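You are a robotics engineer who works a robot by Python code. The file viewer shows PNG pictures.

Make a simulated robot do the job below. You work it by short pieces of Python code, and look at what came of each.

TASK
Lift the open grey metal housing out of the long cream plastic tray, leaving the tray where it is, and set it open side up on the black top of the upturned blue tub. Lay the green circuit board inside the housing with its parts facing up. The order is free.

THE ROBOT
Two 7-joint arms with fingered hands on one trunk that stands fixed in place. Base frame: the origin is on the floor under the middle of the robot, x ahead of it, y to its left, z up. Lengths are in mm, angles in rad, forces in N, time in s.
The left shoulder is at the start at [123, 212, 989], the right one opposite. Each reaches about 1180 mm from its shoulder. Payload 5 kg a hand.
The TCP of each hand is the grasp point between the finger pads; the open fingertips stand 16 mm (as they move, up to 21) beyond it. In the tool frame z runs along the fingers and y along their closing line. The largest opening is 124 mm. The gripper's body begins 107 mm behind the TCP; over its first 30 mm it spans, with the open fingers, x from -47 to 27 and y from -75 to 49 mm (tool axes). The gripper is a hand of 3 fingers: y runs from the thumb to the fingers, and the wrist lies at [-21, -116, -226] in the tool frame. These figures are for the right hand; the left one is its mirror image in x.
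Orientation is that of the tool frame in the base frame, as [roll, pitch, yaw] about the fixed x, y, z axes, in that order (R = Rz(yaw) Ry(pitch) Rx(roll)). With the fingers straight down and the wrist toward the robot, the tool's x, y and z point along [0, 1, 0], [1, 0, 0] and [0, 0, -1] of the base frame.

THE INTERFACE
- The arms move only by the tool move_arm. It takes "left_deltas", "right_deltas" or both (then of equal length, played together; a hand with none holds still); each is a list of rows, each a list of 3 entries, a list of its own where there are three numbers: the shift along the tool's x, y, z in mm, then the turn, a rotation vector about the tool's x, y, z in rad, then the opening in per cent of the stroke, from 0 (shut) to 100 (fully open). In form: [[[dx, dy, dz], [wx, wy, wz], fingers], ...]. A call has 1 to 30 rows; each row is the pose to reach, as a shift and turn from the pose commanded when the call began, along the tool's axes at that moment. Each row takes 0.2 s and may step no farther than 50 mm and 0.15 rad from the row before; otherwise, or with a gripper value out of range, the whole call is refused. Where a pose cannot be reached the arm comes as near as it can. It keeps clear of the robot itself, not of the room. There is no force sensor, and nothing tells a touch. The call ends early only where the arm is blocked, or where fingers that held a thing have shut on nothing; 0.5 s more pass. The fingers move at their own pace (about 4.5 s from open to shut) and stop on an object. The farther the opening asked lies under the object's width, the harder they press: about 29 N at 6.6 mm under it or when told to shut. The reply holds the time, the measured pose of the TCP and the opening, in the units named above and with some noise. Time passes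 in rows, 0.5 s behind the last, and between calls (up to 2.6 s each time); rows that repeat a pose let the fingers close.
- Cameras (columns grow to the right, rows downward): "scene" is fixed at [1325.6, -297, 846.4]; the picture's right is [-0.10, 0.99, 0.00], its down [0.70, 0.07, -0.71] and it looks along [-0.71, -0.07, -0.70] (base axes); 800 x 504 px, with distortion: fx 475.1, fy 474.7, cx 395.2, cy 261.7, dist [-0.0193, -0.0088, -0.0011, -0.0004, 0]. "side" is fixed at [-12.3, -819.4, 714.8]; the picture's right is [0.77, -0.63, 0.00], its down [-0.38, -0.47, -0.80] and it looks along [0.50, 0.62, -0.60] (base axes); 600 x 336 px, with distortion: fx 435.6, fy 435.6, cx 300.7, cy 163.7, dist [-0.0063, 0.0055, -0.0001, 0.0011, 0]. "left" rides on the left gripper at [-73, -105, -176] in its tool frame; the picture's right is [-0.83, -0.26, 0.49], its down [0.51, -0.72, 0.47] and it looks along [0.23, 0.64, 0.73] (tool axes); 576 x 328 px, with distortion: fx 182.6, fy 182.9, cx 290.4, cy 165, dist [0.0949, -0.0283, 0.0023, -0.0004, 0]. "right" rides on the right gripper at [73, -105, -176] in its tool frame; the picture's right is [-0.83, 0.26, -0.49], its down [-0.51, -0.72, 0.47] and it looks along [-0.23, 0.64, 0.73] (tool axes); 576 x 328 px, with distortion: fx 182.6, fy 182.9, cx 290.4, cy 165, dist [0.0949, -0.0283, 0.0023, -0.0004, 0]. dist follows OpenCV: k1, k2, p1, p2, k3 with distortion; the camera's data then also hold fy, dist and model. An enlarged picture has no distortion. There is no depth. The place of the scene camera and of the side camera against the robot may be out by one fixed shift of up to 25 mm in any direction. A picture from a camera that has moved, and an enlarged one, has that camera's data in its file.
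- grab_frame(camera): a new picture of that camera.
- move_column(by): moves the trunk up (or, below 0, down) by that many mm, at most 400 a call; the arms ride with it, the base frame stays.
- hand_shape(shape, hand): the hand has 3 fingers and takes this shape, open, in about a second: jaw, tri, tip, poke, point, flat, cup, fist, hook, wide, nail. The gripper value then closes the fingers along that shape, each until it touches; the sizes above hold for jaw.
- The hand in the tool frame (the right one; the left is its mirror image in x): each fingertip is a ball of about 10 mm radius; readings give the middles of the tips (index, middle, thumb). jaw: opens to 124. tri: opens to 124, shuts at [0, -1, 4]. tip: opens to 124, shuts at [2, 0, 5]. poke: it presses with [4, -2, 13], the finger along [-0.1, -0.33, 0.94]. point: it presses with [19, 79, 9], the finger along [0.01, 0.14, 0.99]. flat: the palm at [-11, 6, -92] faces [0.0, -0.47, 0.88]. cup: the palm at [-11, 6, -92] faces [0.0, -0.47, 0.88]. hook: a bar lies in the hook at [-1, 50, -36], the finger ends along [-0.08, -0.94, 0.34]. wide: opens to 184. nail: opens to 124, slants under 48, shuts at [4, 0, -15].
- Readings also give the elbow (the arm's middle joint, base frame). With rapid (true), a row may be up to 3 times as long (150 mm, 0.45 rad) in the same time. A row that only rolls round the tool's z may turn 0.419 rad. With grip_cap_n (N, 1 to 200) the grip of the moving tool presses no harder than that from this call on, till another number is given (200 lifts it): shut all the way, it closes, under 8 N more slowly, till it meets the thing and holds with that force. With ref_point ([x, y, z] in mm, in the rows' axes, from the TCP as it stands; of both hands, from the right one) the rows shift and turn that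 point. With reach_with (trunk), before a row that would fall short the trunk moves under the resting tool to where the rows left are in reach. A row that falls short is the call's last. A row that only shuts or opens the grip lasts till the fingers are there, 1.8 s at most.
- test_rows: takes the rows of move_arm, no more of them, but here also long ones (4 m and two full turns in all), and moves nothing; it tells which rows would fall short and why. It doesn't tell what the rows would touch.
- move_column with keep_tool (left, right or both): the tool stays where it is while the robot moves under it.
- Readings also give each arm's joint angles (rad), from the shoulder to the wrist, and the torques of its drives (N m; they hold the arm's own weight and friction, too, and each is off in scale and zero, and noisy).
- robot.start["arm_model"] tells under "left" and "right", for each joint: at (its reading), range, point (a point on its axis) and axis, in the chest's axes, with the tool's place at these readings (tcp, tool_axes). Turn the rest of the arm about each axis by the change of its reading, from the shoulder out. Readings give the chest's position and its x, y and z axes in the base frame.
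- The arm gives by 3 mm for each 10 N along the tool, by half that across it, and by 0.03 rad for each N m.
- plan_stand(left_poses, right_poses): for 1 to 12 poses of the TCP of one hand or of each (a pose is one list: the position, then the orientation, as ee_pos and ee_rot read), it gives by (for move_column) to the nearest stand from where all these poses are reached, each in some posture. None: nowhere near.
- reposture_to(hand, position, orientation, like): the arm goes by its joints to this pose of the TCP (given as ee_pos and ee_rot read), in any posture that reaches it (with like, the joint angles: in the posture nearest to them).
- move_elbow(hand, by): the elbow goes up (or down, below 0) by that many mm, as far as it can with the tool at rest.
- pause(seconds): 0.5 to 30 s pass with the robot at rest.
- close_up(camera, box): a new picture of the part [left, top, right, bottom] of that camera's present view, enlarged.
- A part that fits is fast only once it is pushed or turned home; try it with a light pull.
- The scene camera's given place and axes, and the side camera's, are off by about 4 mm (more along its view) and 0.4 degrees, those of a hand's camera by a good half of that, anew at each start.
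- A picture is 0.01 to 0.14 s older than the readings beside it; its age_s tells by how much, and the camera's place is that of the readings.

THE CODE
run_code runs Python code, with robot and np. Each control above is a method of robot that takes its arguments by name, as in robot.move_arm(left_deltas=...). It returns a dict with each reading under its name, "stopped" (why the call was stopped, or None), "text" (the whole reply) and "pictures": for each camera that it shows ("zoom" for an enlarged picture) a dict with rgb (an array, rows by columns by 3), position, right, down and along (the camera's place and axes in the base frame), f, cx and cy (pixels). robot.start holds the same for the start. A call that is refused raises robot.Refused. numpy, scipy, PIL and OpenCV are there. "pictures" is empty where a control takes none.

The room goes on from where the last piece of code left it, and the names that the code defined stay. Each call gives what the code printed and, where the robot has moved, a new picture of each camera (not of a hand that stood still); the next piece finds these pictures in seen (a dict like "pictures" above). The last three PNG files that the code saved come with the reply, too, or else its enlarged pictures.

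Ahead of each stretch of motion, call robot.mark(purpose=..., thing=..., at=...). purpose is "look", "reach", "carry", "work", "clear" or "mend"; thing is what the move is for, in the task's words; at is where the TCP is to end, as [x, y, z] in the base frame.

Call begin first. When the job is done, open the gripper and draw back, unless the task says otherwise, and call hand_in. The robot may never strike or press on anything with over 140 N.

Request:
begin()

```text
The code runs in /workdir/runs/start0.
time: 0.0
left_ee_pos: [600.2, -31.4, 309.7]
left_ee_rot: [3.141, 0.0, 1.571]
left_opening: 123.4
left_shape: jaw
left_fingertips: [[-9.0, 70.8, 3.7], [16.2, 70.7, 4.3], [-0.4, -72.2, 2.0]]
left_joint angles: [0.653, 0.108, -0.602, 1.822, -0.332, -1.183, 0.667]
left_joint torques: [14.55, -7.09, 1.78, 19.46, -0.8, 1.11, 0.07]
left_elbow: [124.6, 243.3, 511.6]
right_ee_pos: [315.2, -399.6, 402.3]
right_ee_rot: [3.142, 0.001, 1.571]
right_opening: 123.8
right_shape: jaw
right_fingertips: [[9.5, 70.2, 5.3], [-15.9, 71.7, 4.6], [0.4, -71.4, 2.0]]
right_joint angles: [-0.353, 0.503, 0.358, 2.344, 0.456, -0.695, 0.183]
right_joint torques: [-12.51, 8.5, 7.66, 14.44, 0.05, 1.3, 0.12]
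right_elbow: [-224.9, -450.5, 762.4]
trunk travel left (down, up): [-182.0, 382.0]
chest position: [107.5, 0.3, 1002.3]
chest axes: [[0.7545, 0.0, -0.6563], [0.0, 1.0, 0.0], [0.6563, 0.0, 0.7545]]
at 0 s; pictures: scene, right, left, side
```

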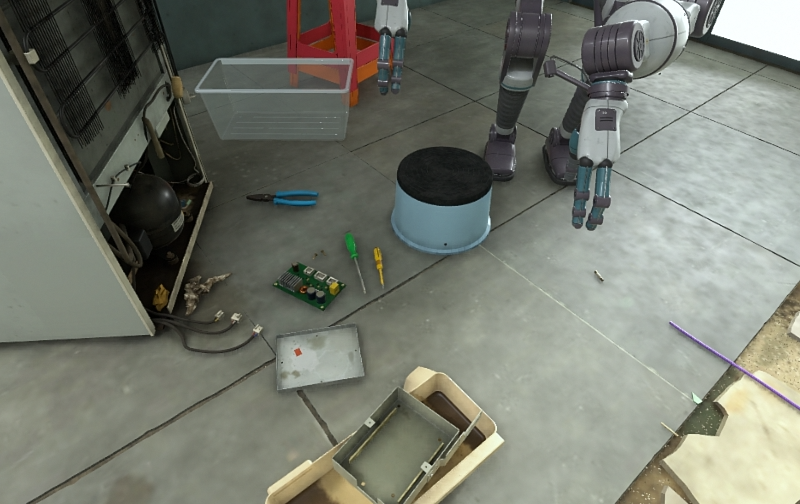

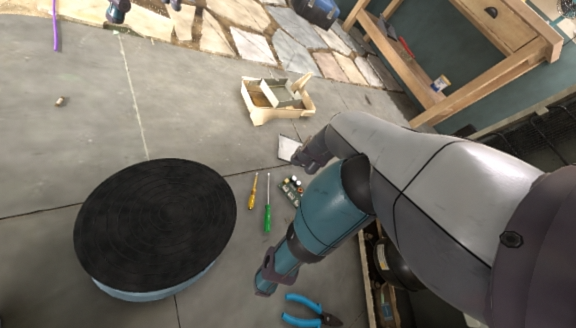

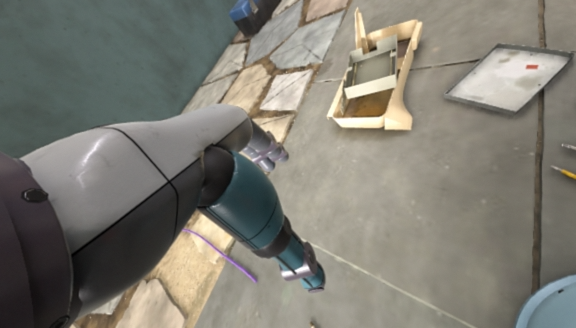

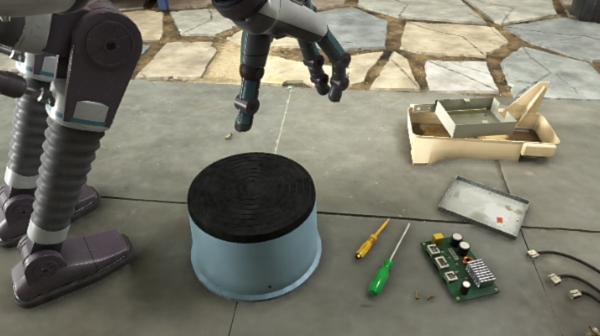

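```python
import json
from PIL import Image
print(robot.start.keys())
print(robot.start['arm_model'])
for c,p in robot.start['pictures'].items():
    print(c,{k:v for k,v in p.items() if k!='rgb'})
Z={}
def zoom(cam,box,name):
    r=robot.close_up(camera=cam,box=box)
    p=r['pictures']['zoom']; Z[name]=p
    Image.fromarray(p['rgb']).save(name+'.png')
    print(name,p['rgb'].shape,{k:v for k,v in p.items() if k!='rgb'})
    return p
zoom('scene',[250,340,520,504],'s_tray')
zoom('side',[390,65,580,180],'d_tray')
zoom('left',[310,0,450,140],'l_tray')
```

```text
dict_keys(['stopped', 'text', 'time', 'left_ee_pos', 'left_ee_rot', 'left_opening', 'left_shape', 'left_fingertips', 'left_joint angles', 'left_joint torques', 'left_elbow', 'right_ee_pos', 'right_ee_rot', 'right_opening', 'right_shape', 'right_fingertips', 'right_joint angles', 'right_joint torques', 'right_elbow', 'trunk travel left (down, up)', 'chest position', 'chest axes', 'pictures', 'arm_model'])
{'left': {'at': [0.6524, 0.10891, -0.60196, 1.82143, -0.33091, -1.18316, 0.66654], 'range': [[-1.15192, 2.96706], [-0.40143, 2.56563], [-2.56563, 2.56563], [0.03491, 2.51327], [-2.86234, 2.86234], [-2.00713, 2.00713], [-3.00197, 3.00197]], 'point': [[20.0, 127.9, 0.0], [20.0, 211.7, 0.0], [106.6, 227.3, -113.4], [333.6, 243.5, -361.7], [434.4, 161.4, -295.7], [590.8, -10.5, -105.5], [644.6, -10.4, -116.9]], 'axis': [[0.0, -1.0, 0.0], [0.7946, 0.0, 0.6071], [-0.6035, -0.1087, 0.7899], [-0.3956, -0.8193, -0.415], [-0.521, 0.5723, -0.6332], [-0.1283, -0.786, -0.6048], [-0.9782, -0.0001, 0.2077]], 'slides': [False, False, False, False, False, False, False], 'tcp': [826.2, -31.8, -199.7], 'tool_axes': [[-0.0002, 1.0, 0.0], [0.7546, 0.0002, 0.6562], [0.6562, 0.0001, -0.7546]]}, 'right': {'at': [-0.35238, 0.50196, 0.35727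, 2.34485, 0.45536, -0.69534, 0.18326], 'range': [[-1.15192, 2.96706], [-0.40143, 2.56563], [-2.56563, 2.56563], [0.03491, 2.51327], [-2.86234, 2.86234], [-2.00713, 2.00713], [-3.00197, 3.00197]], 'point': [[20.0, -128.0, 0.0], [20.0, -211.7, 0.0], [-23.4, -280.8, -118.1], [-91.1, -452.9, -399.6], [49.3, -456.4, -360.3], [314.1, -421.3, -223.1], [367.9, -421.3, -234.5]], 'axis': [[0.0, -1.0, 0.0], [-0.9386, 0.0, 0.3451], [-0.3025, -0.4811, -0.8228], [-0.1727, -0.8213, 0.5437], [0.8818, 0.1171, 0.4568], [0.038, -0.9832, 0.1786], [0.9783, 0.0001, -0.2074]], 'slides': [False, False, False, False, False, False, False], 'tcp': [549.5, -399.9, -317.2], 'tool_axes': [[-0.0002, 1.0, -0.0004], [0.7544, 0.0004, 0.6564], [0.6564, -0.0002, -0.7544]]}}
scene {'position': array([1325.6, -297. ,  846.4]), 'right': array([-0.1036,  0.9946,  0.    ]), 'down': array([ 0.6969,  0.0726, -0.7135]), 'along': array([-0.7097, -0.0739, -0.7006]), 'f': 475.1, 'cx': 395.2, 'cy': 261.7, 'fy': 474.7, 'dist': array([-0.0193, -0.0088, -0.0011, -0.0004,  0.    ]), 'model': 'radial', 'age_s': 0.065}
right {'position': array([ 209. , -326.4,  578.5]), 'right': array([ 0.263 , -0.8293,  0.4929]), 'down': array([-0.7224, -0.508 , -0.4692]), 'along': array([ 0.6395, -0.2327, -0.7328]), 'f': 182.6, 'cx': 290.4, 'cy': 165.0, 'fy': 182.9, 'dist': array([ 0.0949, -0.0283,  0.0023, -0.0004,  0.    ]), 'model': 'radial', 'age_s': 0.029}
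left {'position': array([ 494.7, -104.2,  486.3]), 'right': array([-0.2627, -0.8294, -0.493 ]), 'down': array([-0.7212,  0.5082, -0.4708]), 'along': array([ 0.641 ,  0.2319, -0.7317]), 'f': 182.6, 'cx': 290.4, 'cy': 165.0, 'fy': 182.9, 'dist': array([ 0.0949, -0.0283,  0.0023, -0.0004,  0.    ]), 'model': 'radial', 'age_s': 0.041}
side {'position': array([ -12.3, -819.4,  714.8]), 'right': array([ 0.7741, -0.633 ,  0.    ]), 'down': array([-0.3819, -0.467 , -0.7975]), 'along': array([ 0.5049,  0.6174, -0.6033]), 'f': 435.6, 'cx': 300.7, 'cy': 163.7, 'fy': 435.6, 'dist': array([-0.0063,  0.0055, -0.0001,  0.0011,  0.    ]), 'model': 'radial', 'age_s': 0.069}
s_tray (506, 800, 3) {'position': array([1325.6, -297. ,  846.4]), 'right': array([-0.1036,  0.9946,  0.    ]), 'down': array([ 0.6969,  0.0726, -0.7135]), 'along': array([-0.7097, -0.0739, -0.7006]), 'f': 1394.9, 'cx': 429.9, 'cy': -221.9, 'age_s': 0.065}
d_tray (332, 600, 3) {'position': array([ -12.3, -819.4,  714.8]), 'right': array([ 0.7741, -0.633 ,  0.    ]), 'down': array([-0.3819, -0.467 , -0.7975]), 'along': array([ 0.5049,  0.6174, -0.6033]), 'f': 1257.4, 'cx': -231.9, 'cy': 284.7, 'age_s': 0.069}
l_tray (326, 576, 3) {'position': array([ 494.7, -104.2,  486.3]), 'right': array([-0.2627, -0.8294, -0.493 ]), 'down': array([-0.7212,  0.5082, -0.4708]), 'along': array([ 0.641 ,  0.2319, -0.7317]), 'f': 448.2, 'cx': 78.6, 'cy': 385.3, 'age_s': 0.041}
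at 0 s; pictures: s_tray.png, d_tray.png, l_tray.png
```

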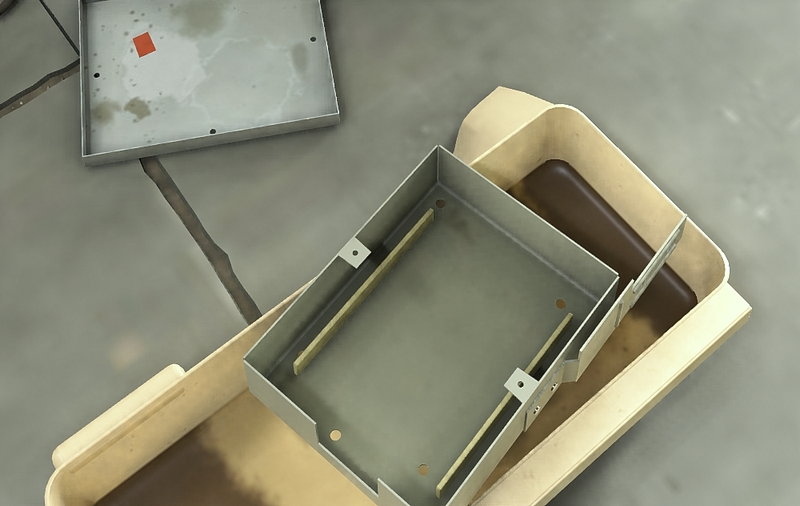

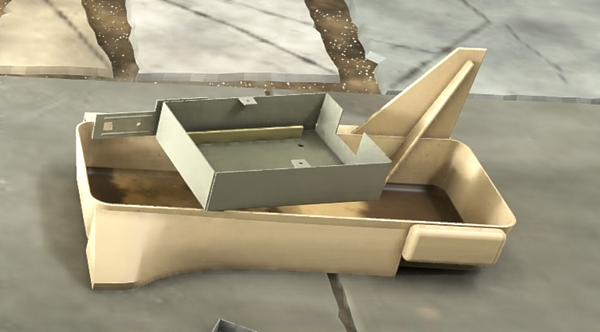

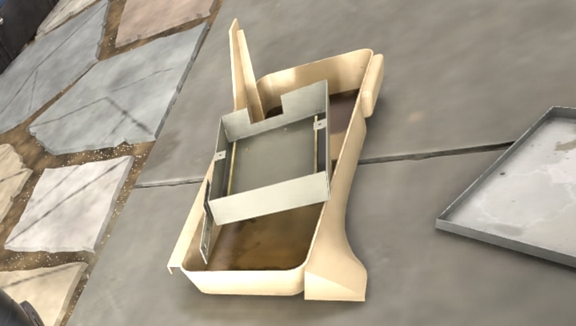

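```python
zoom('scene',[255,245,375,325],'s_pcb')
zoom('side',[400,220,520,310],'d_pcb')
zoom('right',[260,160,330,220],'r_pcb')
```

```text
s_pcb (506, 800, 3) {'position': array([1325.6, -297. ,  846.4]), 'right': array([-0.1036,  0.9946,  0.    ]), 'down': array([ 0.6969,  0.0726, -0.7135]), 'along': array([-0.7097, -0.0739, -0.7006]), 'f': 2990.7, 'cx': 905.7, 'cy': 105.3, 'age_s': 0.065}
d_pcb (332, 600, 3) {'position': array([ -12.3, -819.4,  714.8]), 'right': array([ 0.7741, -0.633 ,  0.    ]), 'down': array([-0.3819, -0.467 , -0.7975]), 'along': array([ 0.5049,  0.6174, -0.6033]), 'f': 1604.2, 'cx': -286.6, 'cy': -207.4, 'age_s': 0.069}
r_pcb (326, 576, 3) {'position': array([ 209. , -326.4,  578.5]), 'right': array([ 0.263 , -0.8293,  0.4929]), 'down': array([-0.7224, -0.508 , -0.4692]), 'along': array([ 0.6395, -0.2327, -0.7328]), 'f': 1003.0, 'cx': 262.6, 'cy': 27.5, 'age_s': 0.029}
at 0 s; pictures: s_pcb.png, d_pcb.png, r_pcb.png
```

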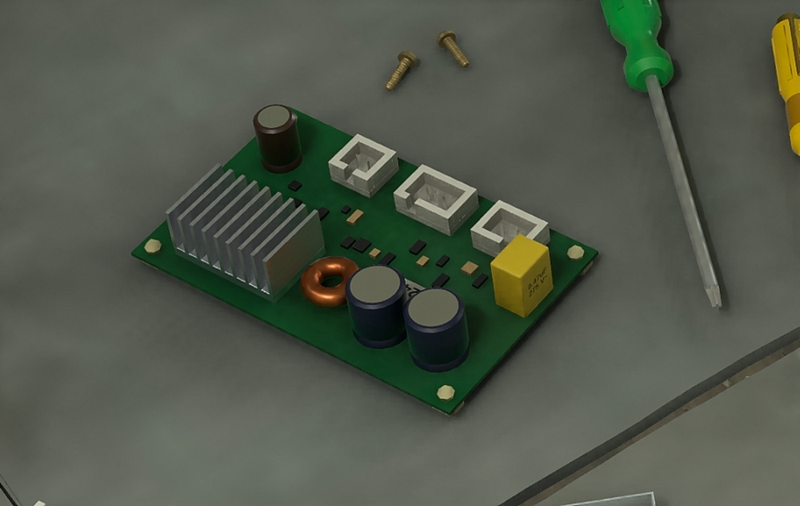

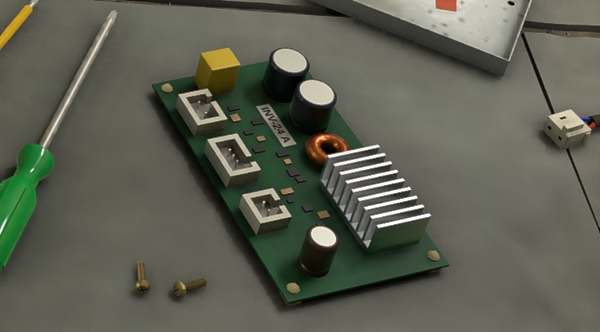

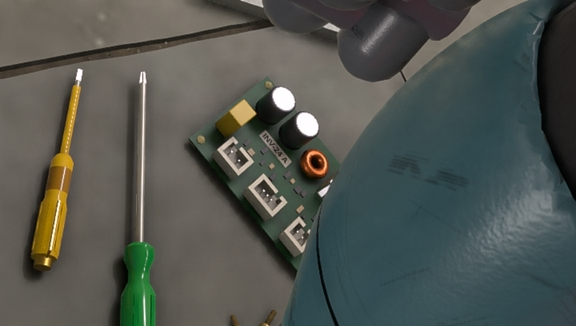

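```python
zoom('scene',[360,135,530,260],'s_tub')
zoom('side',[150,140,360,310],'d_tub')
zoom('right',[230,60,330,135],'r_tray')
```

```text
s_tub (506, 800, 3) {'position': array([1325.6, -297. ,  846.4]), 'right': array([-0.1036,  0.9946,  0.    ]), 'down': array([ 0.6969,  0.0726, -0.7135]), 'along': array([-0.7097, -0.0739, -0.7006]), 'f': 1915.3, 'cx': 198.4, 'cy': 512.1, 'age_s': 0.065}
d_tub (332, 600, 3) {'position': array([ -12.3, -819.4,  714.8]), 'right': array([ 0.7741, -0.633 ,  0.    ]), 'down': array([-0.3819, -0.467 , -0.7975]), 'along': array([ 0.5049,  0.6174, -0.6033]), 'f': 848.8, 'cx': 389.3, 'cy': 46.3, 'age_s': 0.069}
r_tray (326, 576, 3) {'position': array([ 209. , -326.4,  578.5]), 'right': array([ 0.263 , -0.8293,  0.4929]), 'down': array([-0.7224, -0.508 , -0.4692]), 'along': array([ 0.6395, -0.2327, -0.7328]), 'f': 818.9, 'cx': 333.4, 'cy': 459.3, 'age_s': 0.029}
at 0 s; pictures: s_tub.png, d_tub.png, r_tray.png
```

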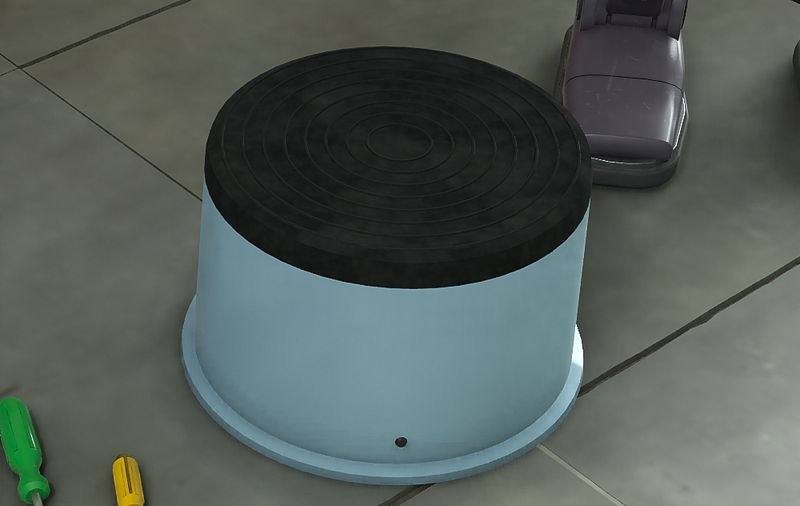

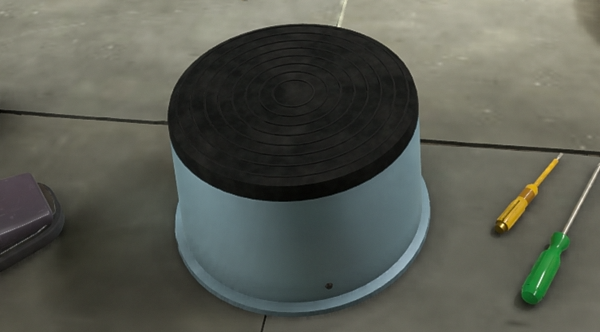

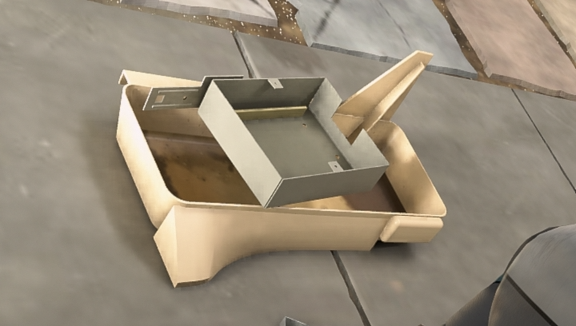

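```python
import cv2
from scipy.optimize import least_squares
from scipy.spatial.transform import Rotation as Rot
np.set_printoptions(precision=2,suppress=True,linewidth=150)
def ray(p,uv):
    u,v=uv
    if 'dist' in p and p['dist'] is not None:
        K=np.array([[p['f'],0,p['cx']],[0,p.get('fy',p['f']),p['cy']],[0,0,1]])
        x,y=cv2.undistortPoints(np.array([[[u,v]]],float),K,np.array(p['dist'],float))[0,0]
    else:
        x=(u-p['cx'])/p['f'];y=(v-p['cy'])/p['f']
    d=x*np.array(p['right'])+y*np.array(p['down'])+np.array(p['along'])
    return np.array(p['position'],float),d/np.linalg.norm(d)
def proj(p,X,shift=0):
    X=np.atleast_2d(X)-(np.array(p['position'])+shift)
    x=X@p['right']/(X@p['along']);y=X@p['down']/(X@p['along'])
    if 'dist' in p and p['dist'] is not None:
        k1,k2,p1,p2,k3=p['dist'];r2=x*x+y*y;g=1+k1*r2+k2*r2**2+k3*r2**3
        x,y=x*g+2*p1*x*y+p2*(r2+2*x*x),y*g+p1*(r2+2*y*y)+2*p2*x*y
    return np.stack([p['f']*x+p['cx'],p.get('fy',p['f'])*y+p['cy']],-1)
def tri(obs,sh={}):
    A=np.zeros((3,3));b=np.zeros(3);rs=[]
    for n,uv in obs.items():
        o,d=ray(Z[n],uv);o=o+sh.get(n[0],0);M=np.eye(3)-np.outer(d,d);A+=M;b+=M@o;rs.append((o,M))
    X=np.linalg.solve(A,b)
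    return X,np.array([np.linalg.norm(M@(X-o)) for o,M in rs])
def onz(n,uv,z,sh={}):
    o,d=ray(Z[n],uv);o=o+sh.get(n[0],0);return o+d*(z-o[2])/d[2]
P={'A':dict(s_tray=(439,146),d_tray=(215,172),l_tray=(328,171),r_tray=(282,177)),
'B':dict(s_tray=(618,275),d_tray=(164,101),l_tray=(208,202),r_tray=(213,80)),
'C':dict(s_tray=(244,359),d_tray=(392,161),l_tray=(327,80),r_tray=(389,165)),
'D':dict(d_tray=(329,94),l_tray=(220,116),r_tray=(325,77)),
'tab1':dict(s_tray=(355,253),d_tray=(300,163),l_tray=(321,124.5),r_tray=(335,166)),
'tab2':dict(s_tray=(521,384),d_tray=(248,100.5),l_tray=(220,156),r_tray=(275,83)),
'pcb1':dict(s_pcb=(576,252),d_pcb=(167,88),r_pcb=(201,139)),
'cap1':dict(s_pcb=(434,308),d_pcb=(288,60),r_pcb=(282,99)),
'cap2':dict(s_pcb=(375,284),d_pcb=(317,92),r_pcb=(306,125)),
'sd':dict(s_pcb=(717,306),d_pcb=(113,12),r_pcb=(143,72)),
'pcb2':dict(s_pcb=(153,245),d_pcb=(433,255)),
'cap3':dict(s_pcb=(274,117),d_pcb=(322,237)),
'tubc':dict(s_tub=(399,143),d_tub=(293,93)),
'tubhole':dict(s_tub=(401,442)),
}
for k,o in P.items():
    f={n:v for n,v in o.items() if n[0] in 'sd'};h={n:v for n,v in o.items() if n[0] in 'lr'}
    print(k,'fixed',tri(f) if len(f)>1 else None,'hand',tri(h) if len(h)>1 else None,'all',tri(o) if len(o)>1 else None)
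```

```text
A fixed (array([ 895.91, -335.75,  121.67]), array([0.67, 0.67])) hand (array([ 899.39, -331.87,  105.7 ]), array([3.31, 3.31])) all (array([ 893.91, -332.69,  114.53]), array([4.32, 7.13, 3.4 , 7.54]))
B fixed (array([ 964.82, -230.4 ,  123.44]), array([1.55, 1.55])) hand (array([ 980.19, -225.11,   97.56]), array([3.39, 3.39])) all (array([ 962.66, -226.64,  114.83]), array([4.59, 8.56, 5.1 , 8.49]))
C fixed (array([1031.78, -425.24,  123.27]), array([0.56, 0.56])) hand (array([1044.02, -424.01,  100.17]), array([4.38, 4.38])) all (array([1030.92, -422.27,  113.72]), array([4.9 , 9.09, 5.41, 9.5 ]))
D fixed None hand (array([1119.78, -315.31,   99.24]), array([5.26, 5.26])) all (array([1114.95, -314.13,  106.73]), array([8.25, 1.27, 9.51]))
tab1 fixed (array([ 967.02, -375.23,  122.2 ]), array([0.56, 0.56])) hand (array([ 974.68, -371.98,  102.83]), array([4.08, 4.08])) all (array([ 965.66, -371.97,  113.91]), array([5.07, 7.84, 4.47, 8.7 ]))
tab2 fixed (array([1029.11, -280.07,  123.19]), array([0.84, 0.84])) hand (array([1042.93, -275.14,   99.43]), array([3.95, 3.95])) all (array([1027.67, -276.12,  114.02]), array([4.86, 8.77, 5.11, 8.83]))
pcb1 fixed (array([ 586.32, -496.98,   27.72]), array([0.38, 0.38])) hand None all (array([ 584.16, -494.48,   23.65]), array([3.74, 4.46, 6.84]))
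cap1 fixed (array([ 637.56, -536.99,   49.08]), array([0.48, 0.48])) hand None all (array([ 635.1 , -534.57,   44.15]), array([4.19, 5.25, 7.87]))
cap2 fixed (array([ 628.96, -560.93,   49.4 ]), array([0.09, 0.09])) hand None all (array([ 626.45, -558.43,   44.16]), array([4.02, 5.8 , 8.36]))
sd fixed (array([ 608.76, -439.81,   29.67]), array([1.12, 1.12])) hand None all (array([ 606.39, -437.59,   25.91]), array([3.82, 4.12, 6.22]))
pcb2 fixed (array([ 599.47, -655.16,   27.77]), array([0.31, 0.31])) hand None all (array([ 599.47, -655.16,   27.77]), array([0.31, 0.31]))
cap3 fixed (array([ 548.08, -618.93,   48.12]), array([0.04, 0.04])) hand None all (array([ 548.08, -618.93,   48.12]), array([0.04, 0.04]))
tubc fixed (array([ 313.91, -276.01,  181.81]), array([2.31, 2.31])) hand None all (array([ 313.91, -276.01,  181.81]), array([2.31, 2.31]))
tubhole fixed None hand None all None
at 0 s; pictures: none, as the robot has not moved
```

```python
def corr(p,dt,dr):
    q=dict(p);R=Rot.from_rotvec(dr).as_matrix()
    q['position']=np.array(p['position'])+dt
    for k in('right','down','along'):q[k]=R@np.array(p[k])
    return q
for c,k in (('scene','s_0'),('side','d_0'),('left','l_0'),('right','r_0')): Z[k]=robot.start['pictures'][c]
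zoom('right',[60,140,250,310],'r_tub');
zoom('left',[430,30,576,190],'l_lid');
zoom('right',[30,80,90,120],'r_nut');
```

```text
r_tub (326, 576, 3) {'position': array([ 209. , -326.4,  578.5]), 'right': array([ 0.26, -0.83,  0.49]), 'down': array([-0.72, -0.51, -0.47]), 'along': array([ 0.64, -0.23, -0.73]), 'f': 367.2, 'cx': 541.5, 'cy': 49.8, 'age_s': 0.029}
l_lid (326, 576, 3) {'position': array([ 494.7, -104.2,  486.3]), 'right': array([-0.26, -0.83, -0.49]), 'down': array([-0.72,  0.51, -0.47]), 'along': array([ 0.64,  0.23, -0.73]), 'f': 386.4, 'cx': -85.0, 'cy': 276.2, 'age_s': 0.041}
r_nut (326, 576, 3) {'position': array([ 209. , -326.4,  578.5]), 'right': array([ 0.26, -0.83,  0.49]), 'down': array([-0.72, -0.51, -0.47]), 'along': array([ 0.64, -0.23, -0.73]), 'f': 1597.8, 'cx': 2162.5, 'cy': 696.0, 'age_s': 0.029}
at 0 s; pictures: r_tub.png, l_lid.png, r_nut.png
```

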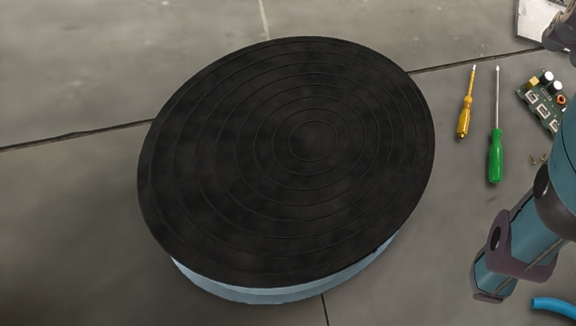

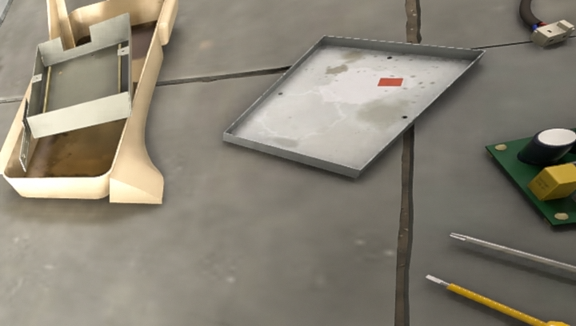

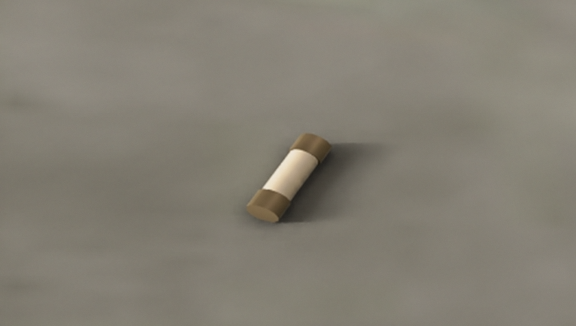

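```python
zoom('scene',[260,280,400,400],'s_lid');
zoom('side',[380,165,540,250],'d_lid');
zoom('scene',[540,235,670,315],'s_nut');
```

```text
s_lid (506, 800, 3) {'position': array([1325.6, -297. ,  846.4]), 'right': array([-0.1 ,  0.99,  0.  ]), 'down': array([ 0.7 ,  0.07, -0.71]), 'along': array([-0.71, -0.07, -0.7 ]), 'f': 1988.8, 'cx': 673.9, 'cy': -76.7, 'age_s': 0.065}
d_lid (332, 600, 3) {'position': array([ -12.3, -819.4,  714.8]), 'right': array([ 0.77, -0.63,  0.  ]), 'down': array([-0.38, -0.47, -0.8 ]), 'along': array([ 0.5 ,  0.62, -0.6 ]), 'f': 1634.2, 'cx': -297.5, 'cy': 1.5, 'age_s': 0.069}
s_nut (506, 800, 3) {'position': array([1325.6, -297. ,  846.4]), 'right': array([-0.1 ,  0.99,  0.  ]), 'down': array([ 0.7 ,  0.07, -0.71]), 'along': array([-0.71, -0.07, -0.7 ]), 'f': 2875.0, 'cx': -878.1, 'cy': 170.3, 'age_s': 0.065}
at 0 s; pictures: s_lid.png, d_lid.png, s_nut.png
```

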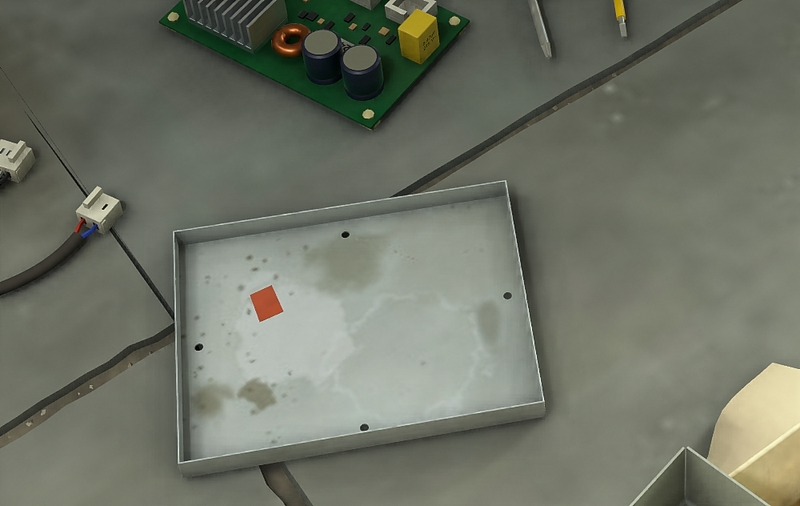

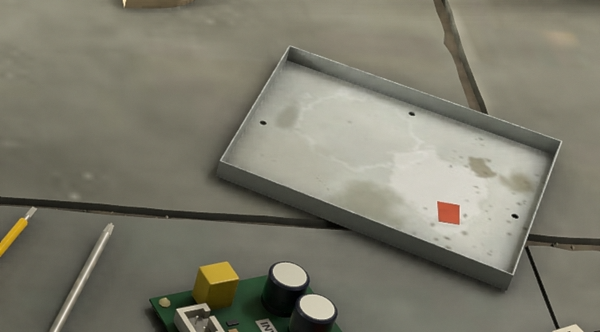

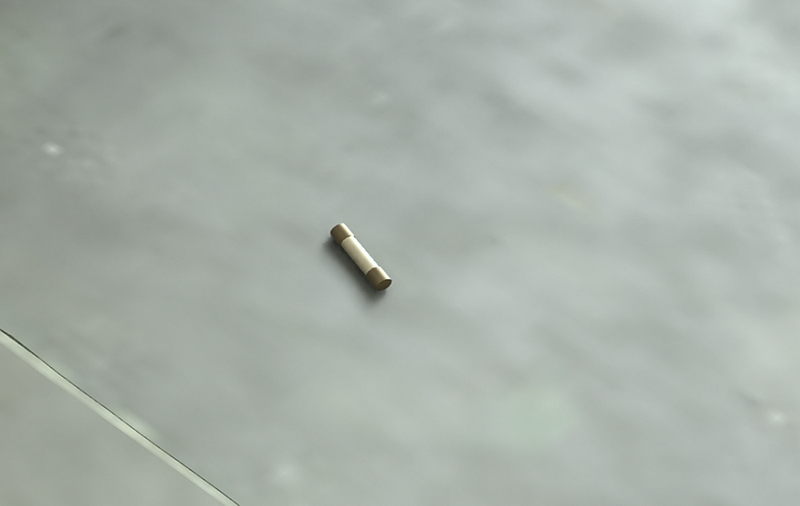

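```python
P.pop('tubhole',None)
P['tubc']['r_tub']=(311.5,140.5)
P['fuse']=dict(s_nut=(360,256),r_nut=(290,177),d_0=(228,136))
P['red']=dict(s_lid=(266.5,303),d_lid=(448.5,212.5),l_lid=(390.5,82))
P['h1']=dict(s_lid=(507.5,295.5),d_lid=(263,122.5))
P['h2']=dict(s_lid=(364,427.5),d_lid=(411.5,113.5),l_lid=(281,93.5))
P['h3']=dict(s_lid=(199,347),d_lid=(514.5,215.5),l_lid=(389.5,58))
P['h4']=dict(s_lid=(345.5,234.5),l_lid=(405,116.5))
P['c1']=dict(s_lid=(506,181),d_lid=(219,160.5),l_lid=(360,170))
P['c2']=dict(s_lid=(543,402),d_lid=(289,45.5),l_lid=(223.5,132))
P['c3']=dict(s_lid=(178,463),d_lid=(562,141.5),l_lid=(325,35.5))
P['c4']=dict(s_lid=(174,231),d_lid=(512,275),l_lid=(485,50))
P['sd']['l_lid']=(450,235)
P['pcb3']=dict(s_pcb=(446,392),l_lid=(501,146.5),r_pcb=(268,83))
zfix={'red':1.5,'h1':1.2,'h2':1.2,'h3':1.2,'h4':1.2}
def BA(P,zfix,verbose=True):
    names=list(P);X0=np.array([tri(P[k])[0] for k in names])
    def cams(x):
        return {'s':(x[0:3]+x[3:6],x[6:9]),'d':(x[0:3]+x[9:12],x[12:15]),'l':(x[15:18],x[18:21]),'r':(x[21:24],x[24:27])}
    def res(x):
        C=cams(x);X=x[27:].reshape(-1,3);r=[x[0:3]/15,x[3:6]/3,x[6:9]/.005,x[9:12]/3,x[12:15]/.005,x[15:18]/1.8,x[18:21]/.003,x[21:24]/1.8,x[24:27]/.003]
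        for k,Xi in zip(names,X):
            for n,uv in P[k].items():
                r.append((proj(corr(Z[n],*C[n[0]]),Xi)[0]-uv)/1.0)
            if k in zfix:r.append([(Xi[2]-zfix[k])/1.])
        return np.concatenate(r)
    s=least_squares(res,np.r_[np.zeros(27),X0.ravel()],loss='soft_l1',x_scale='jac')
    X=dict(zip(names,s.x[27:].reshape(-1,3)));C=cams(s.x)
    if verbose:
        print(s.cost,s.x[:3]);
        for c in C:print(c,C[c][0],np.degrees(C[c][1]))
        for k in names:print(k,X[k],[round(float(np.linalg.norm(proj(corr(Z[n],*C[n[0]]),X[k])[0]-uv)),1) for n,uv in P[k].items()])
    return X,C
X,C=BA(P,zfix)
for a,b in ('AB','AC','BD','CD'):print(a,b,np.linalg.norm(X[a]-X[b]),X[b]-X[a])
def cz(n):return corr(Z[n],*C[n[0]])
def onz(n,uv,z):
    o,d=ray(cz(n),uv);return o+d*(z-o[2])/d[2]
def tri2(obs):
    A=np.zeros((3,3));b=np.zeros(3);rs=[]
    for n,uv in obs.items():
        o,d=ray(cz(n),uv);M=np.eye(3)-np.outer(d,d);A+=M;b+=M@o;rs.append((o,M))
    X=np.linalg.solve(A,b)
    return X,np.array([np.linalg.norm(M@(X-o)) for o,M in rs])
zoom('scene',[370,375,503,459],'s_h1');zoom('scene',[325,420,458,504],'s_h2');zoom('side',[412,85,522,145],'d_h1');
```

```text
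19.994629476691202 [  8.86   4.74 -12.26]
s [12.16  4.88 -9.7 ] [ 0.08 -0.01 -0.01]
d [  6.37   4.78 -15.96] [-0.23  0.26  0.02]
l [-0.95  1.2  -4.43] [ 0.26  0.28 -0.23]
r [ 0.8  -1.32 -0.41] [-0.07  0.03  0.14]
A [ 900.93 -331.4    99.2 ] [0.5, 0.5, 2.1, 1.2]
B [ 970.68 -224.52   99.13] [0.1, 0.3, 1.1, 0.6]
C [1038.   -421.64   98.89] [0.5, 0.9, 0.5, 0.8]
D [1114.85 -314.43   95.62] [0.5, 1.4, 0.3]
tab1 [ 972.73 -371.23   98.79] [0.2, 0.4, 0.7, 0.4]
tab2 [1035.74 -274.49   98.58] [0.2, 0.3, 0.7, 0.1]
pcb1 [ 589.74 -493.91    7.47] [0.6, 0.5, 0.5]
cap1 [ 641.08 -534.35   28.55] [0.5, 0.7, 0.4]
cap2 [ 632.26 -558.28   28.89] [0.2, 1.0, 1.0]
sd [ 612.47 -436.49    9.13] [0.2, 0.9, 0.9, 0.3]
pcb2 [ 603.25 -653.      7.88] [0.2, 0.2]
cap3 [ 551.51 -616.57   28.68] [0.1, 0.1]
tubc [ 316.18 -271.36  163.53] [0.4, 0.7, 1.7]
fuse [489.52 121.56   2.13] [0.0, 0.0, 0.5]
red [ 784.06 -554.05    1.62] [0.2, 0.3, 0.2]
h1 [ 766.71 -434.66    1.31] [0.1, 0.2]
h2 [ 848.2  -490.23    1.25] [0.2, 0.3, 0.1]
h3 [ 812.71 -580.51    1.33] [0.4, 0.1, 0.5]
h4 [ 738.15 -524.12    1.48] [0.3, 0.5]
c1 [ 703.74 -445.13   12.95] [0.2, 0.3, 0.5]
c2 [ 832.69 -405.88   12.91] [0.3, 0.6, 0.8]
c3 [ 882.38 -569.18   12.9 ] [0.0, 0.1, 0.3]
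c4 [ 753.82 -608.16   13.16] [0.4, 0.5, 1.2]
pcb3 [ 662.74 -527.64    8.23] [0.2, 0.7, 0.6]
A B 127.62161240639878 [ 69.74 106.88  -0.07]
A C 164.1115678701309 [137.07 -90.25  -0.31]
B D 169.94655502208747 [144.17 -89.91  -3.51]
C D 131.9494103296098 [ 76.84 107.21  -3.27]
s_h1 (506, 800, 3) {'position': array([1325.6, -297. ,  846.4]), 'right': array([-0.1 ,  0.99,  0.  ]), 'down': array([ 0.7 ,  0.07, -0.71]), 'along': array([-0.71, -0.07, -0.7 ]), 'f': 2821.7, 'cx': 152.7, 'cy': -675.1, 'age_s': 0.065}
s_h2 (506, 800, 3) {'position': array([1325.6, -297. ,  846.4]), 'right': array([-0.1 ,  0.99,  0.  ]), 'down': array([ 0.7 ,  0.07, -0.71]), 'along': array([-0.71, -0.07, -0.7 ]), 'f': 2810.4, 'cx': 421.7, 'cy': -940.7, 'age_s': 0.065}
d_h1 (332, 600, 3) {'position': array([ -12.3, -819.4,  714.8]), 'right': array([ 0.77, -0.63,  0.  ]), 'down': array([-0.38, -0.47, -0.8 ]), 'along': array([ 0.5 ,  0.62, -0.6 ]), 'f': 2375.3, 'cx': -606.5, 'cy': 431.5, 'age_s': 0.069}
at 0 s; pictures: s_h1.png, s_h2.png, d_h1.png
```

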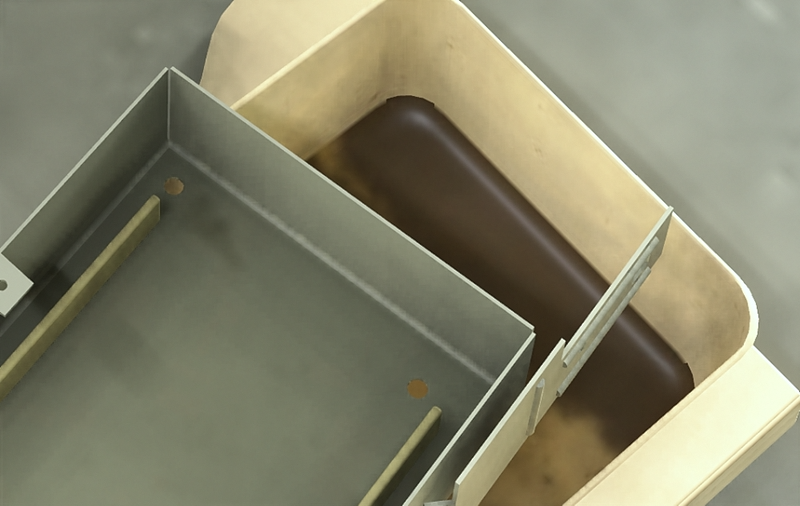

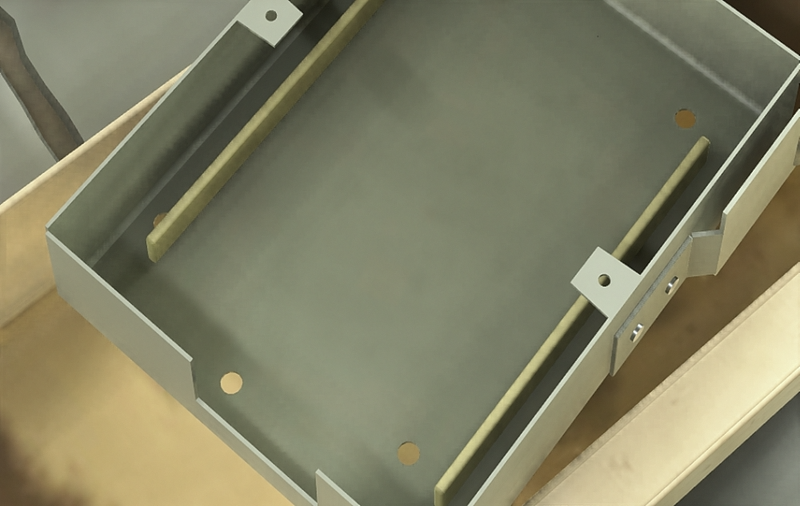

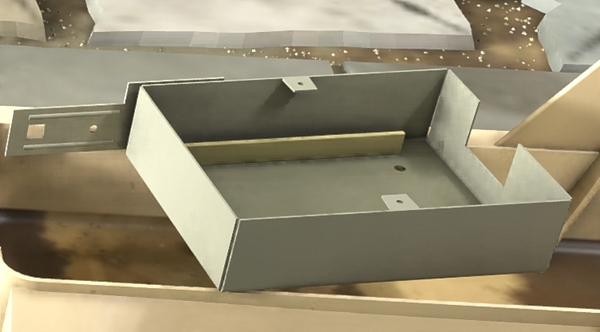

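```python
print('A top',tri2(dict(s_h1=(169,68),d_h1=(238,219))))
print('B top',tri2(dict(s_h1=(534,330),d_h1=(141,85))))
print('C top',tri2(dict(s_h2=(46,229),d_h1=(571,198))))
A=onz('s_h1',(169,68),99);B=onz('s_h1',(534,330),99);Cc=onz('s_h2',(46,229),99)
eu=(Cc-A)/np.linalg.norm(Cc-A);ev=(B-A)/np.linalg.norm(B-A);print(A,B,Cc,eu,ev,eu@ev,np.linalg.norm(Cc-A),np.linalg.norm(B-A))
def hl(X):return np.array([(X-A)@eu,(X-A)@ev,X[2]])
for k,o in dict(Abot=dict(d_h1=(222,291),l_tray=(328,200),r_tray=(266,207)),
 Cbot=dict(d_h1=(549,269),s_h2=(57,291)),
 hole=dict(d_h1=(400,168),s_h2=(409,453)),
 rail2top=dict(d_h1=(403,131),s_h2=(438,486)),
 brk=dict(d_h1=(14,110),s_h1=(670,207)),
 brk2=dict(d_h1=(127,83),s_h1=(563,340)),
 brk3=dict(d_h1=(223,78),s_h2=(724,213)),
 brkb=dict(d_h1=(5,156),l_tray=(206,264),r_tray=(143,110)),
 notch1=dict(d_h1=(519,145),s_h2=(192,358)),
 notch2=dict(d_h1=(479,101),s_h2=(318,471)),
 fin=dict(d_tray=(486,49),l_tray=(235,18),r_tray=(433,54)),
 ).items():
    x,e=tri2(o);print(k,x,hl(x),e)
for k,(n,uv,z) in dict(t1a=('s_h2',(275,46),99),t1b=('s_h2',(302,15),99),t2a=('s_h2',(571,283),99),t2b=('s_h2',(599,247),99)).items():print(k,hl(onz(n,uv,z)))
for z in (68,72):
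  for k,(n,uv) in dict(r1a=('s_h2',(151,237)),r1b=('s_h1',(155,197)),r2a=('s_h2',(438,486)),r2b=('s_h1',(437,409))).items():print(k,hl(onz(n,uv,z)))
print('pcb')
pc=[onz('s_pcb',uv,7.5) for uv in [(131,253),(449,415),(600,251)]]
pd=[onz('d_pcb',uv,7.5) for uv in [(449,265),(152,84),(287,304)]]
print(pc,pd)
print(np.linalg.norm(pc[0]-pc[1]),np.linalg.norm(pc[2]-pc[1]),np.linalg.norm(pd[0]-pd[2]),np.linalg.norm(pd[1]-pd[2]))
zoom('side',[412,228,508,305],'d_p2');zoom('scene',[268,255,352,315],'s_p2');zoom('left',[335,30,410,105],'l_h1')
```

```text
A top (array([ 900.5 , -331.81,   98.86]), array([0.05, 0.05]))
B top (array([ 970.55, -224.36,   99.12]), array([0.02, 0.02]))
C top (array([1038.01, -421.59,   99.38]), array([0.01, 0.01]))
[ 900.57 -331.76   99.  ] [ 970.48 -224.33   99.  ] [1037.85 -421.66   99.  ] [ 0.84 -0.55  0.  ] [0.55 0.84 0.  ] -0.0028433679880211843 164.10093299085057 128.177813803929
Abot [ 903.47 -332.11   57.2 ] [ 2.62  1.29 57.2 ] [0.7  0.87 1.52]
Cbot [1038.25 -422.53   59.42] [164.91  -0.98  59.42] [0.28 0.28]
hole [1069.36 -322.52   57.79] [136.15  99.82  57.79] [0.2 0.2]
rail2top [1081.07 -313.43   71.28] [140.96 113.82  71.28] [0.15 0.15]
brk [ 921.95 -184.41   84.55] [-62.83 135.17  84.55] [0.19 0.19]
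brk2 [ 971.15 -216.01   96.38] [ -4.37 135.52  96.38] [0.17 0.17]
brk3 [1013.86 -244.13   96.39] [ 46.78 135.24  96.39] [0.08 0.08]
brkb [ 924.01 -183.41   55.78] [-61.66 137.13  55.78] [0.53 0.54 0.68]
notch1 [1066.24 -378.47   98.28] [164.19  51.22  98.28] [0.26 0.26]
notch2 [1089.99 -342.79   98.77] [164.51  94.07  98.77] [0.07 0.07]
fin [1212.61 -404.98  148.33] [301.17 108.84 148.33] [0.77 0.93 0.92]
t1a [87.98 13.01 99.  ]
t1b [76.42 12.88 99.  ]
t2a [ 88.06 115.25  99.  ]
t2b [ 75.97 115.35  99.  ]
r1a [139.96  11.95  68.  ]
r1b [21.56 12.24 68.  ]
r2a [140.22 113.07  68.  ]
r2b [ 21.64 113.9   68.  ]
r1a [141.02  13.3   72.  ]
r1b [23.23 13.59 72.  ]
r2a [141.28 113.89  72.  ]
r2b [ 23.32 114.72  72.  ]
pcb
[array([ 607.65, -660.19,    7.5 ]), array([ 672.55, -524.47,    7.5 ]), array([ 588.15, -484.79,    7.5 ])] [array([ 604.43, -661.46,    7.5 ]), array([ 585.47, -486.82,    7.5 ]), array([ 520.55, -622.77,    7.5 ])]
150.4355484798844 93.26288715076686 92.37302035890689 150.65970376804523
d_p2 (332, 600, 3) {'position': array([ -12.3, -819.4,  714.8]), 'right': array([ 0.77, -0.63,  0.  ]), 'down': array([-0.38, -0.47, -0.8 ]), 'along': array([ 0.5 ,  0.62, -0.6 ]), 'f': 1877.1, 'cx': -386.4, 'cy': -277.4, 'age_s': 0.069}
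s_p2 (506, 800, 3) {'position': array([1325.6, -297. ,  846.4]), 'right': array([-0.1 ,  0.99,  0.  ]), 'down': array([ 0.7 ,  0.07, -0.71]), 'along': array([-0.71, -0.07, -0.7 ]), 'f': 3989.0, 'cx': 1116.1, 'cy': 56.1, 'age_s': 0.065}
l_h1 (326, 576, 3) {'position': array([ 494.7, -104.2,  486.3]), 'right': array([-0.26, -0.83, -0.49]), 'down': array([-0.72,  0.51, -0.47]), 'along': array([ 0.64,  0.23, -0.73]), 'f': 829.8, 'cx': -71.2, 'cy': 589.3, 'age_s': 0.041}
at 0 s; pictures: d_p2.png, s_p2.png, l_h1.png
```

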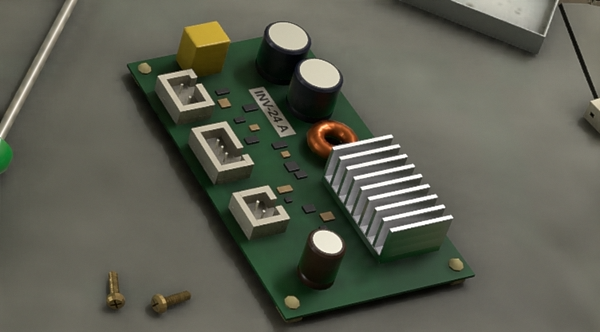

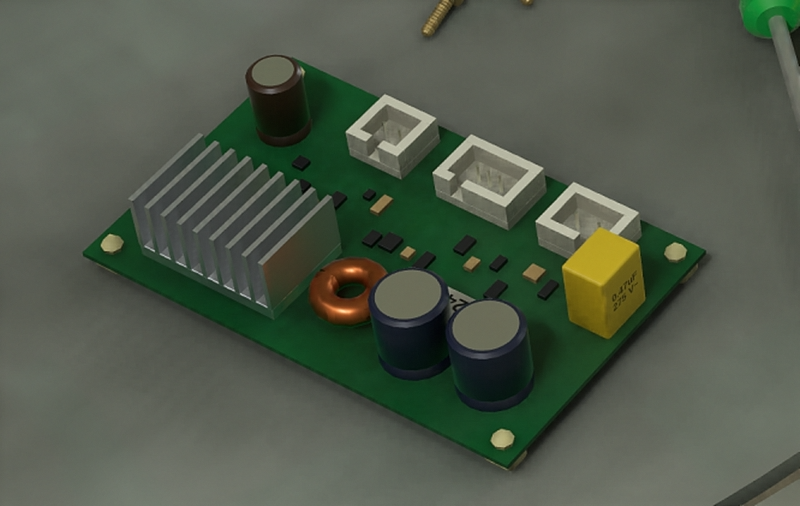

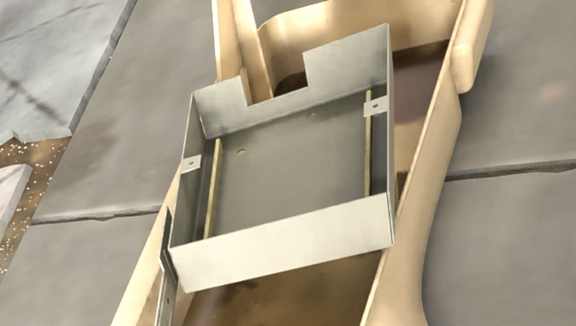

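```python
p1=tri2(dict(s_p2=(707,252),d_p2=(127,63)));p2=tri2(dict(s_p2=(82,254),d_p2=(476,275)));print(p1,p2)
zb=7.0
c1=onz('s_p2',(707,252),zb);c2=onz('s_p2',(82,254),zb);c3=onz('s_p2',(508,469),zb);c4=onz('d_p2',(284,320),zb)
print(c1,c2,c3,c4)
bc=(p1[0]+p2[0])/2;bu=(c3-c2);bu/=np.linalg.norm(bu);bv=np.array([bu[1],-bu[0],0]);print(bc,bu,bv,np.degrees(np.arctan2(bu[1],bu[0])))
def bl(X):return np.array([(X-bc)@bu,(X-bc)@bv,X[2]])
for c in (c1,c2,c3,c4):print(bl(c))
for k,o in dict(hs1=dict(s_p2=(129,197),d_p2=(453,218)),hs2=dict(s_p2=(202,134),d_p2=(391,233)),hs3=dict(s_p2=(334,196),d_p2=(331,147)),hs4=dict(s_p2=(262,262),d_p2=(391,135)),
 cap1=dict(s_p2=(487,325),d_p2=(287,37)),cap2=dict(s_p2=(407,294),d_p2=(320,74)),cap3=dict(s_p2=(273,70),d_p2=(326,243)),
 y1=dict(s_p2=(602,227),d_p2=(183,27)),y2=dict(s_p2=(641,245),d_p2=(217,20)),y3=dict(s_p2=(562,265),d_p2=(195,46)),
 tor=dict(s_p2=(349,285),d_p2=(332,135)),
 w1=dict(s_p2=(471,134),d_p2=(189,129)),w2=dict(s_p2=(471,134),d_p2=(215,166)),w3=dict(s_p2=(544,167),d_p2=(189,129)),w4=dict(s_p2=(506,205),d_p2=(224,121))).items():
    x,e=tri2(o);print(k,x,bl(x),e)
for uv in [(612,338),(691,235),(722,232)]:print('plate',hl(onz('s_h2',uv,96)),hl(onz('s_h2',uv,90)))
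zoom('side',[200,0,370,140],'d_hand');zoom('scene',[540,90,660,240],'s_hand');zoom('scene',[350,0,440,105],'s_handr')
```

```text
(array([ 587.29, -485.63,    5.75]), array([0.18, 0.18])) (array([ 606.57, -661.26,    5.81]), array([0.2, 0.2]))
[ 588.33 -485.18    7.  ] [ 607.57 -660.54    7.  ] [ 672.06 -524.35    7.  ] [ 521.09 -622.13    7.  ]
[ 596.93 -573.45    5.78] [0.43 0.9  0.  ] [ 0.9  -0.43  0.  ] 64.66249794108823
[ 76.1  -45.54   7.  ]
[-74.16  46.89   7.  ]
[76.53 46.89  7.  ]
[-76.45 -47.71   7.  ]
hs1 [ 604.95 -644.03   29.4 ] [-60.36  37.45  29.4 ] [0.26 0.26]
hs2 [ 577.87 -630.95   28.33] [-60.13   7.38  28.33] [0.44 0.44]
hs3 [ 598.27 -587.4    29.05] [-12.03   7.18  29.05] [0.2 0.2]
hs4 [ 625.1  -600.82   29.42] [-12.68  37.17  29.42] [0.17 0.17]
cap1 [ 640.64 -534.71   28.63] [53.72 22.93 28.63] [0.15 0.15]
cap2 [ 632.19 -558.69   29.03] [28.42 25.56 29.03] [0.17 0.17]
cap3 [ 551.1  -616.78   29.07] [-58.78 -22.87  29.07] [0.02 0.02]
y1 [ 604.1  -505.53   33.51] [ 64.45 -22.59  33.51] [4.31 4.31]
y2 [ 615.96 -503.13   35.08] [ 71.7  -12.89  35.08] [6.7 6.7]
y3 [ 608.79 -514.33   23.02] [ 58.51 -14.58  23.02] [6.76 6.76]
tor [ 617.9  -579.46   14.83] [ 3.54 21.53 14.83] [0.58 0.58]
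w1 [ 563.12 -547.49   25.51] [  8.99 -41.66  25.51] [9.03 9.03]
w2 [ 558.82 -557.43   17.26] [ -1.83 -41.3   17.26] [0.99 0.99]
w3 [ 568.45 -535.08   15.71] [ 22.48 -42.16  15.71] [0.17 0.17]
w4 [ 584.68 -542.62   16.16] [ 22.62 -24.27  16.16] [0.13 0.13]
plate [ 91.53 131.19  96.  ] [ 89.48 130.05  90.  ]
plate [ 57.  131.7  96. ] [ 54.68 130.56  90.  ]
plate [ 51.18 137.6   96.  ] [ 48.81 136.51  90.  ]
d_hand (332, 600, 3) {'position': array([ -12.3, -819.4,  714.8]), 'right': array([ 0.77, -0.63,  0.  ]), 'down': array([-0.38, -0.47, -0.8 ]), 'along': array([ 0.5 ,  0.62, -0.6 ]), 'f': 1030.7, 'cx': 337.4, 'cy': 387.8, 'age_s': 0.069}
s_hand (506, 800, 3) {'position': array([1325.6, -297. ,  846.4]), 'right': array([-0.1 ,  0.99,  0.  ]), 'down': array([ 0.7 ,  0.07, -0.71]), 'along': array([-0.71, -0.07, -0.7 ]), 'f': 1584.3, 'cx': -288.2, 'cy': 578.0, 'age_s': 0.065}
s_handr (506, 800, 3) {'position': array([1325.6, -297. ,  846.4]), 'right': array([-0.1 ,  0.99,  0.  ]), 'down': array([ 0.7 ,  0.07, -0.71]), 'along': array([-0.71, -0.07, -0.7 ]), 'f': 2260.6, 'cx': 400.7, 'cy': 1252.6, 'age_s': 0.065}
at 0 s; pictures: d_hand.png, s_hand.png, s_handr.png
```

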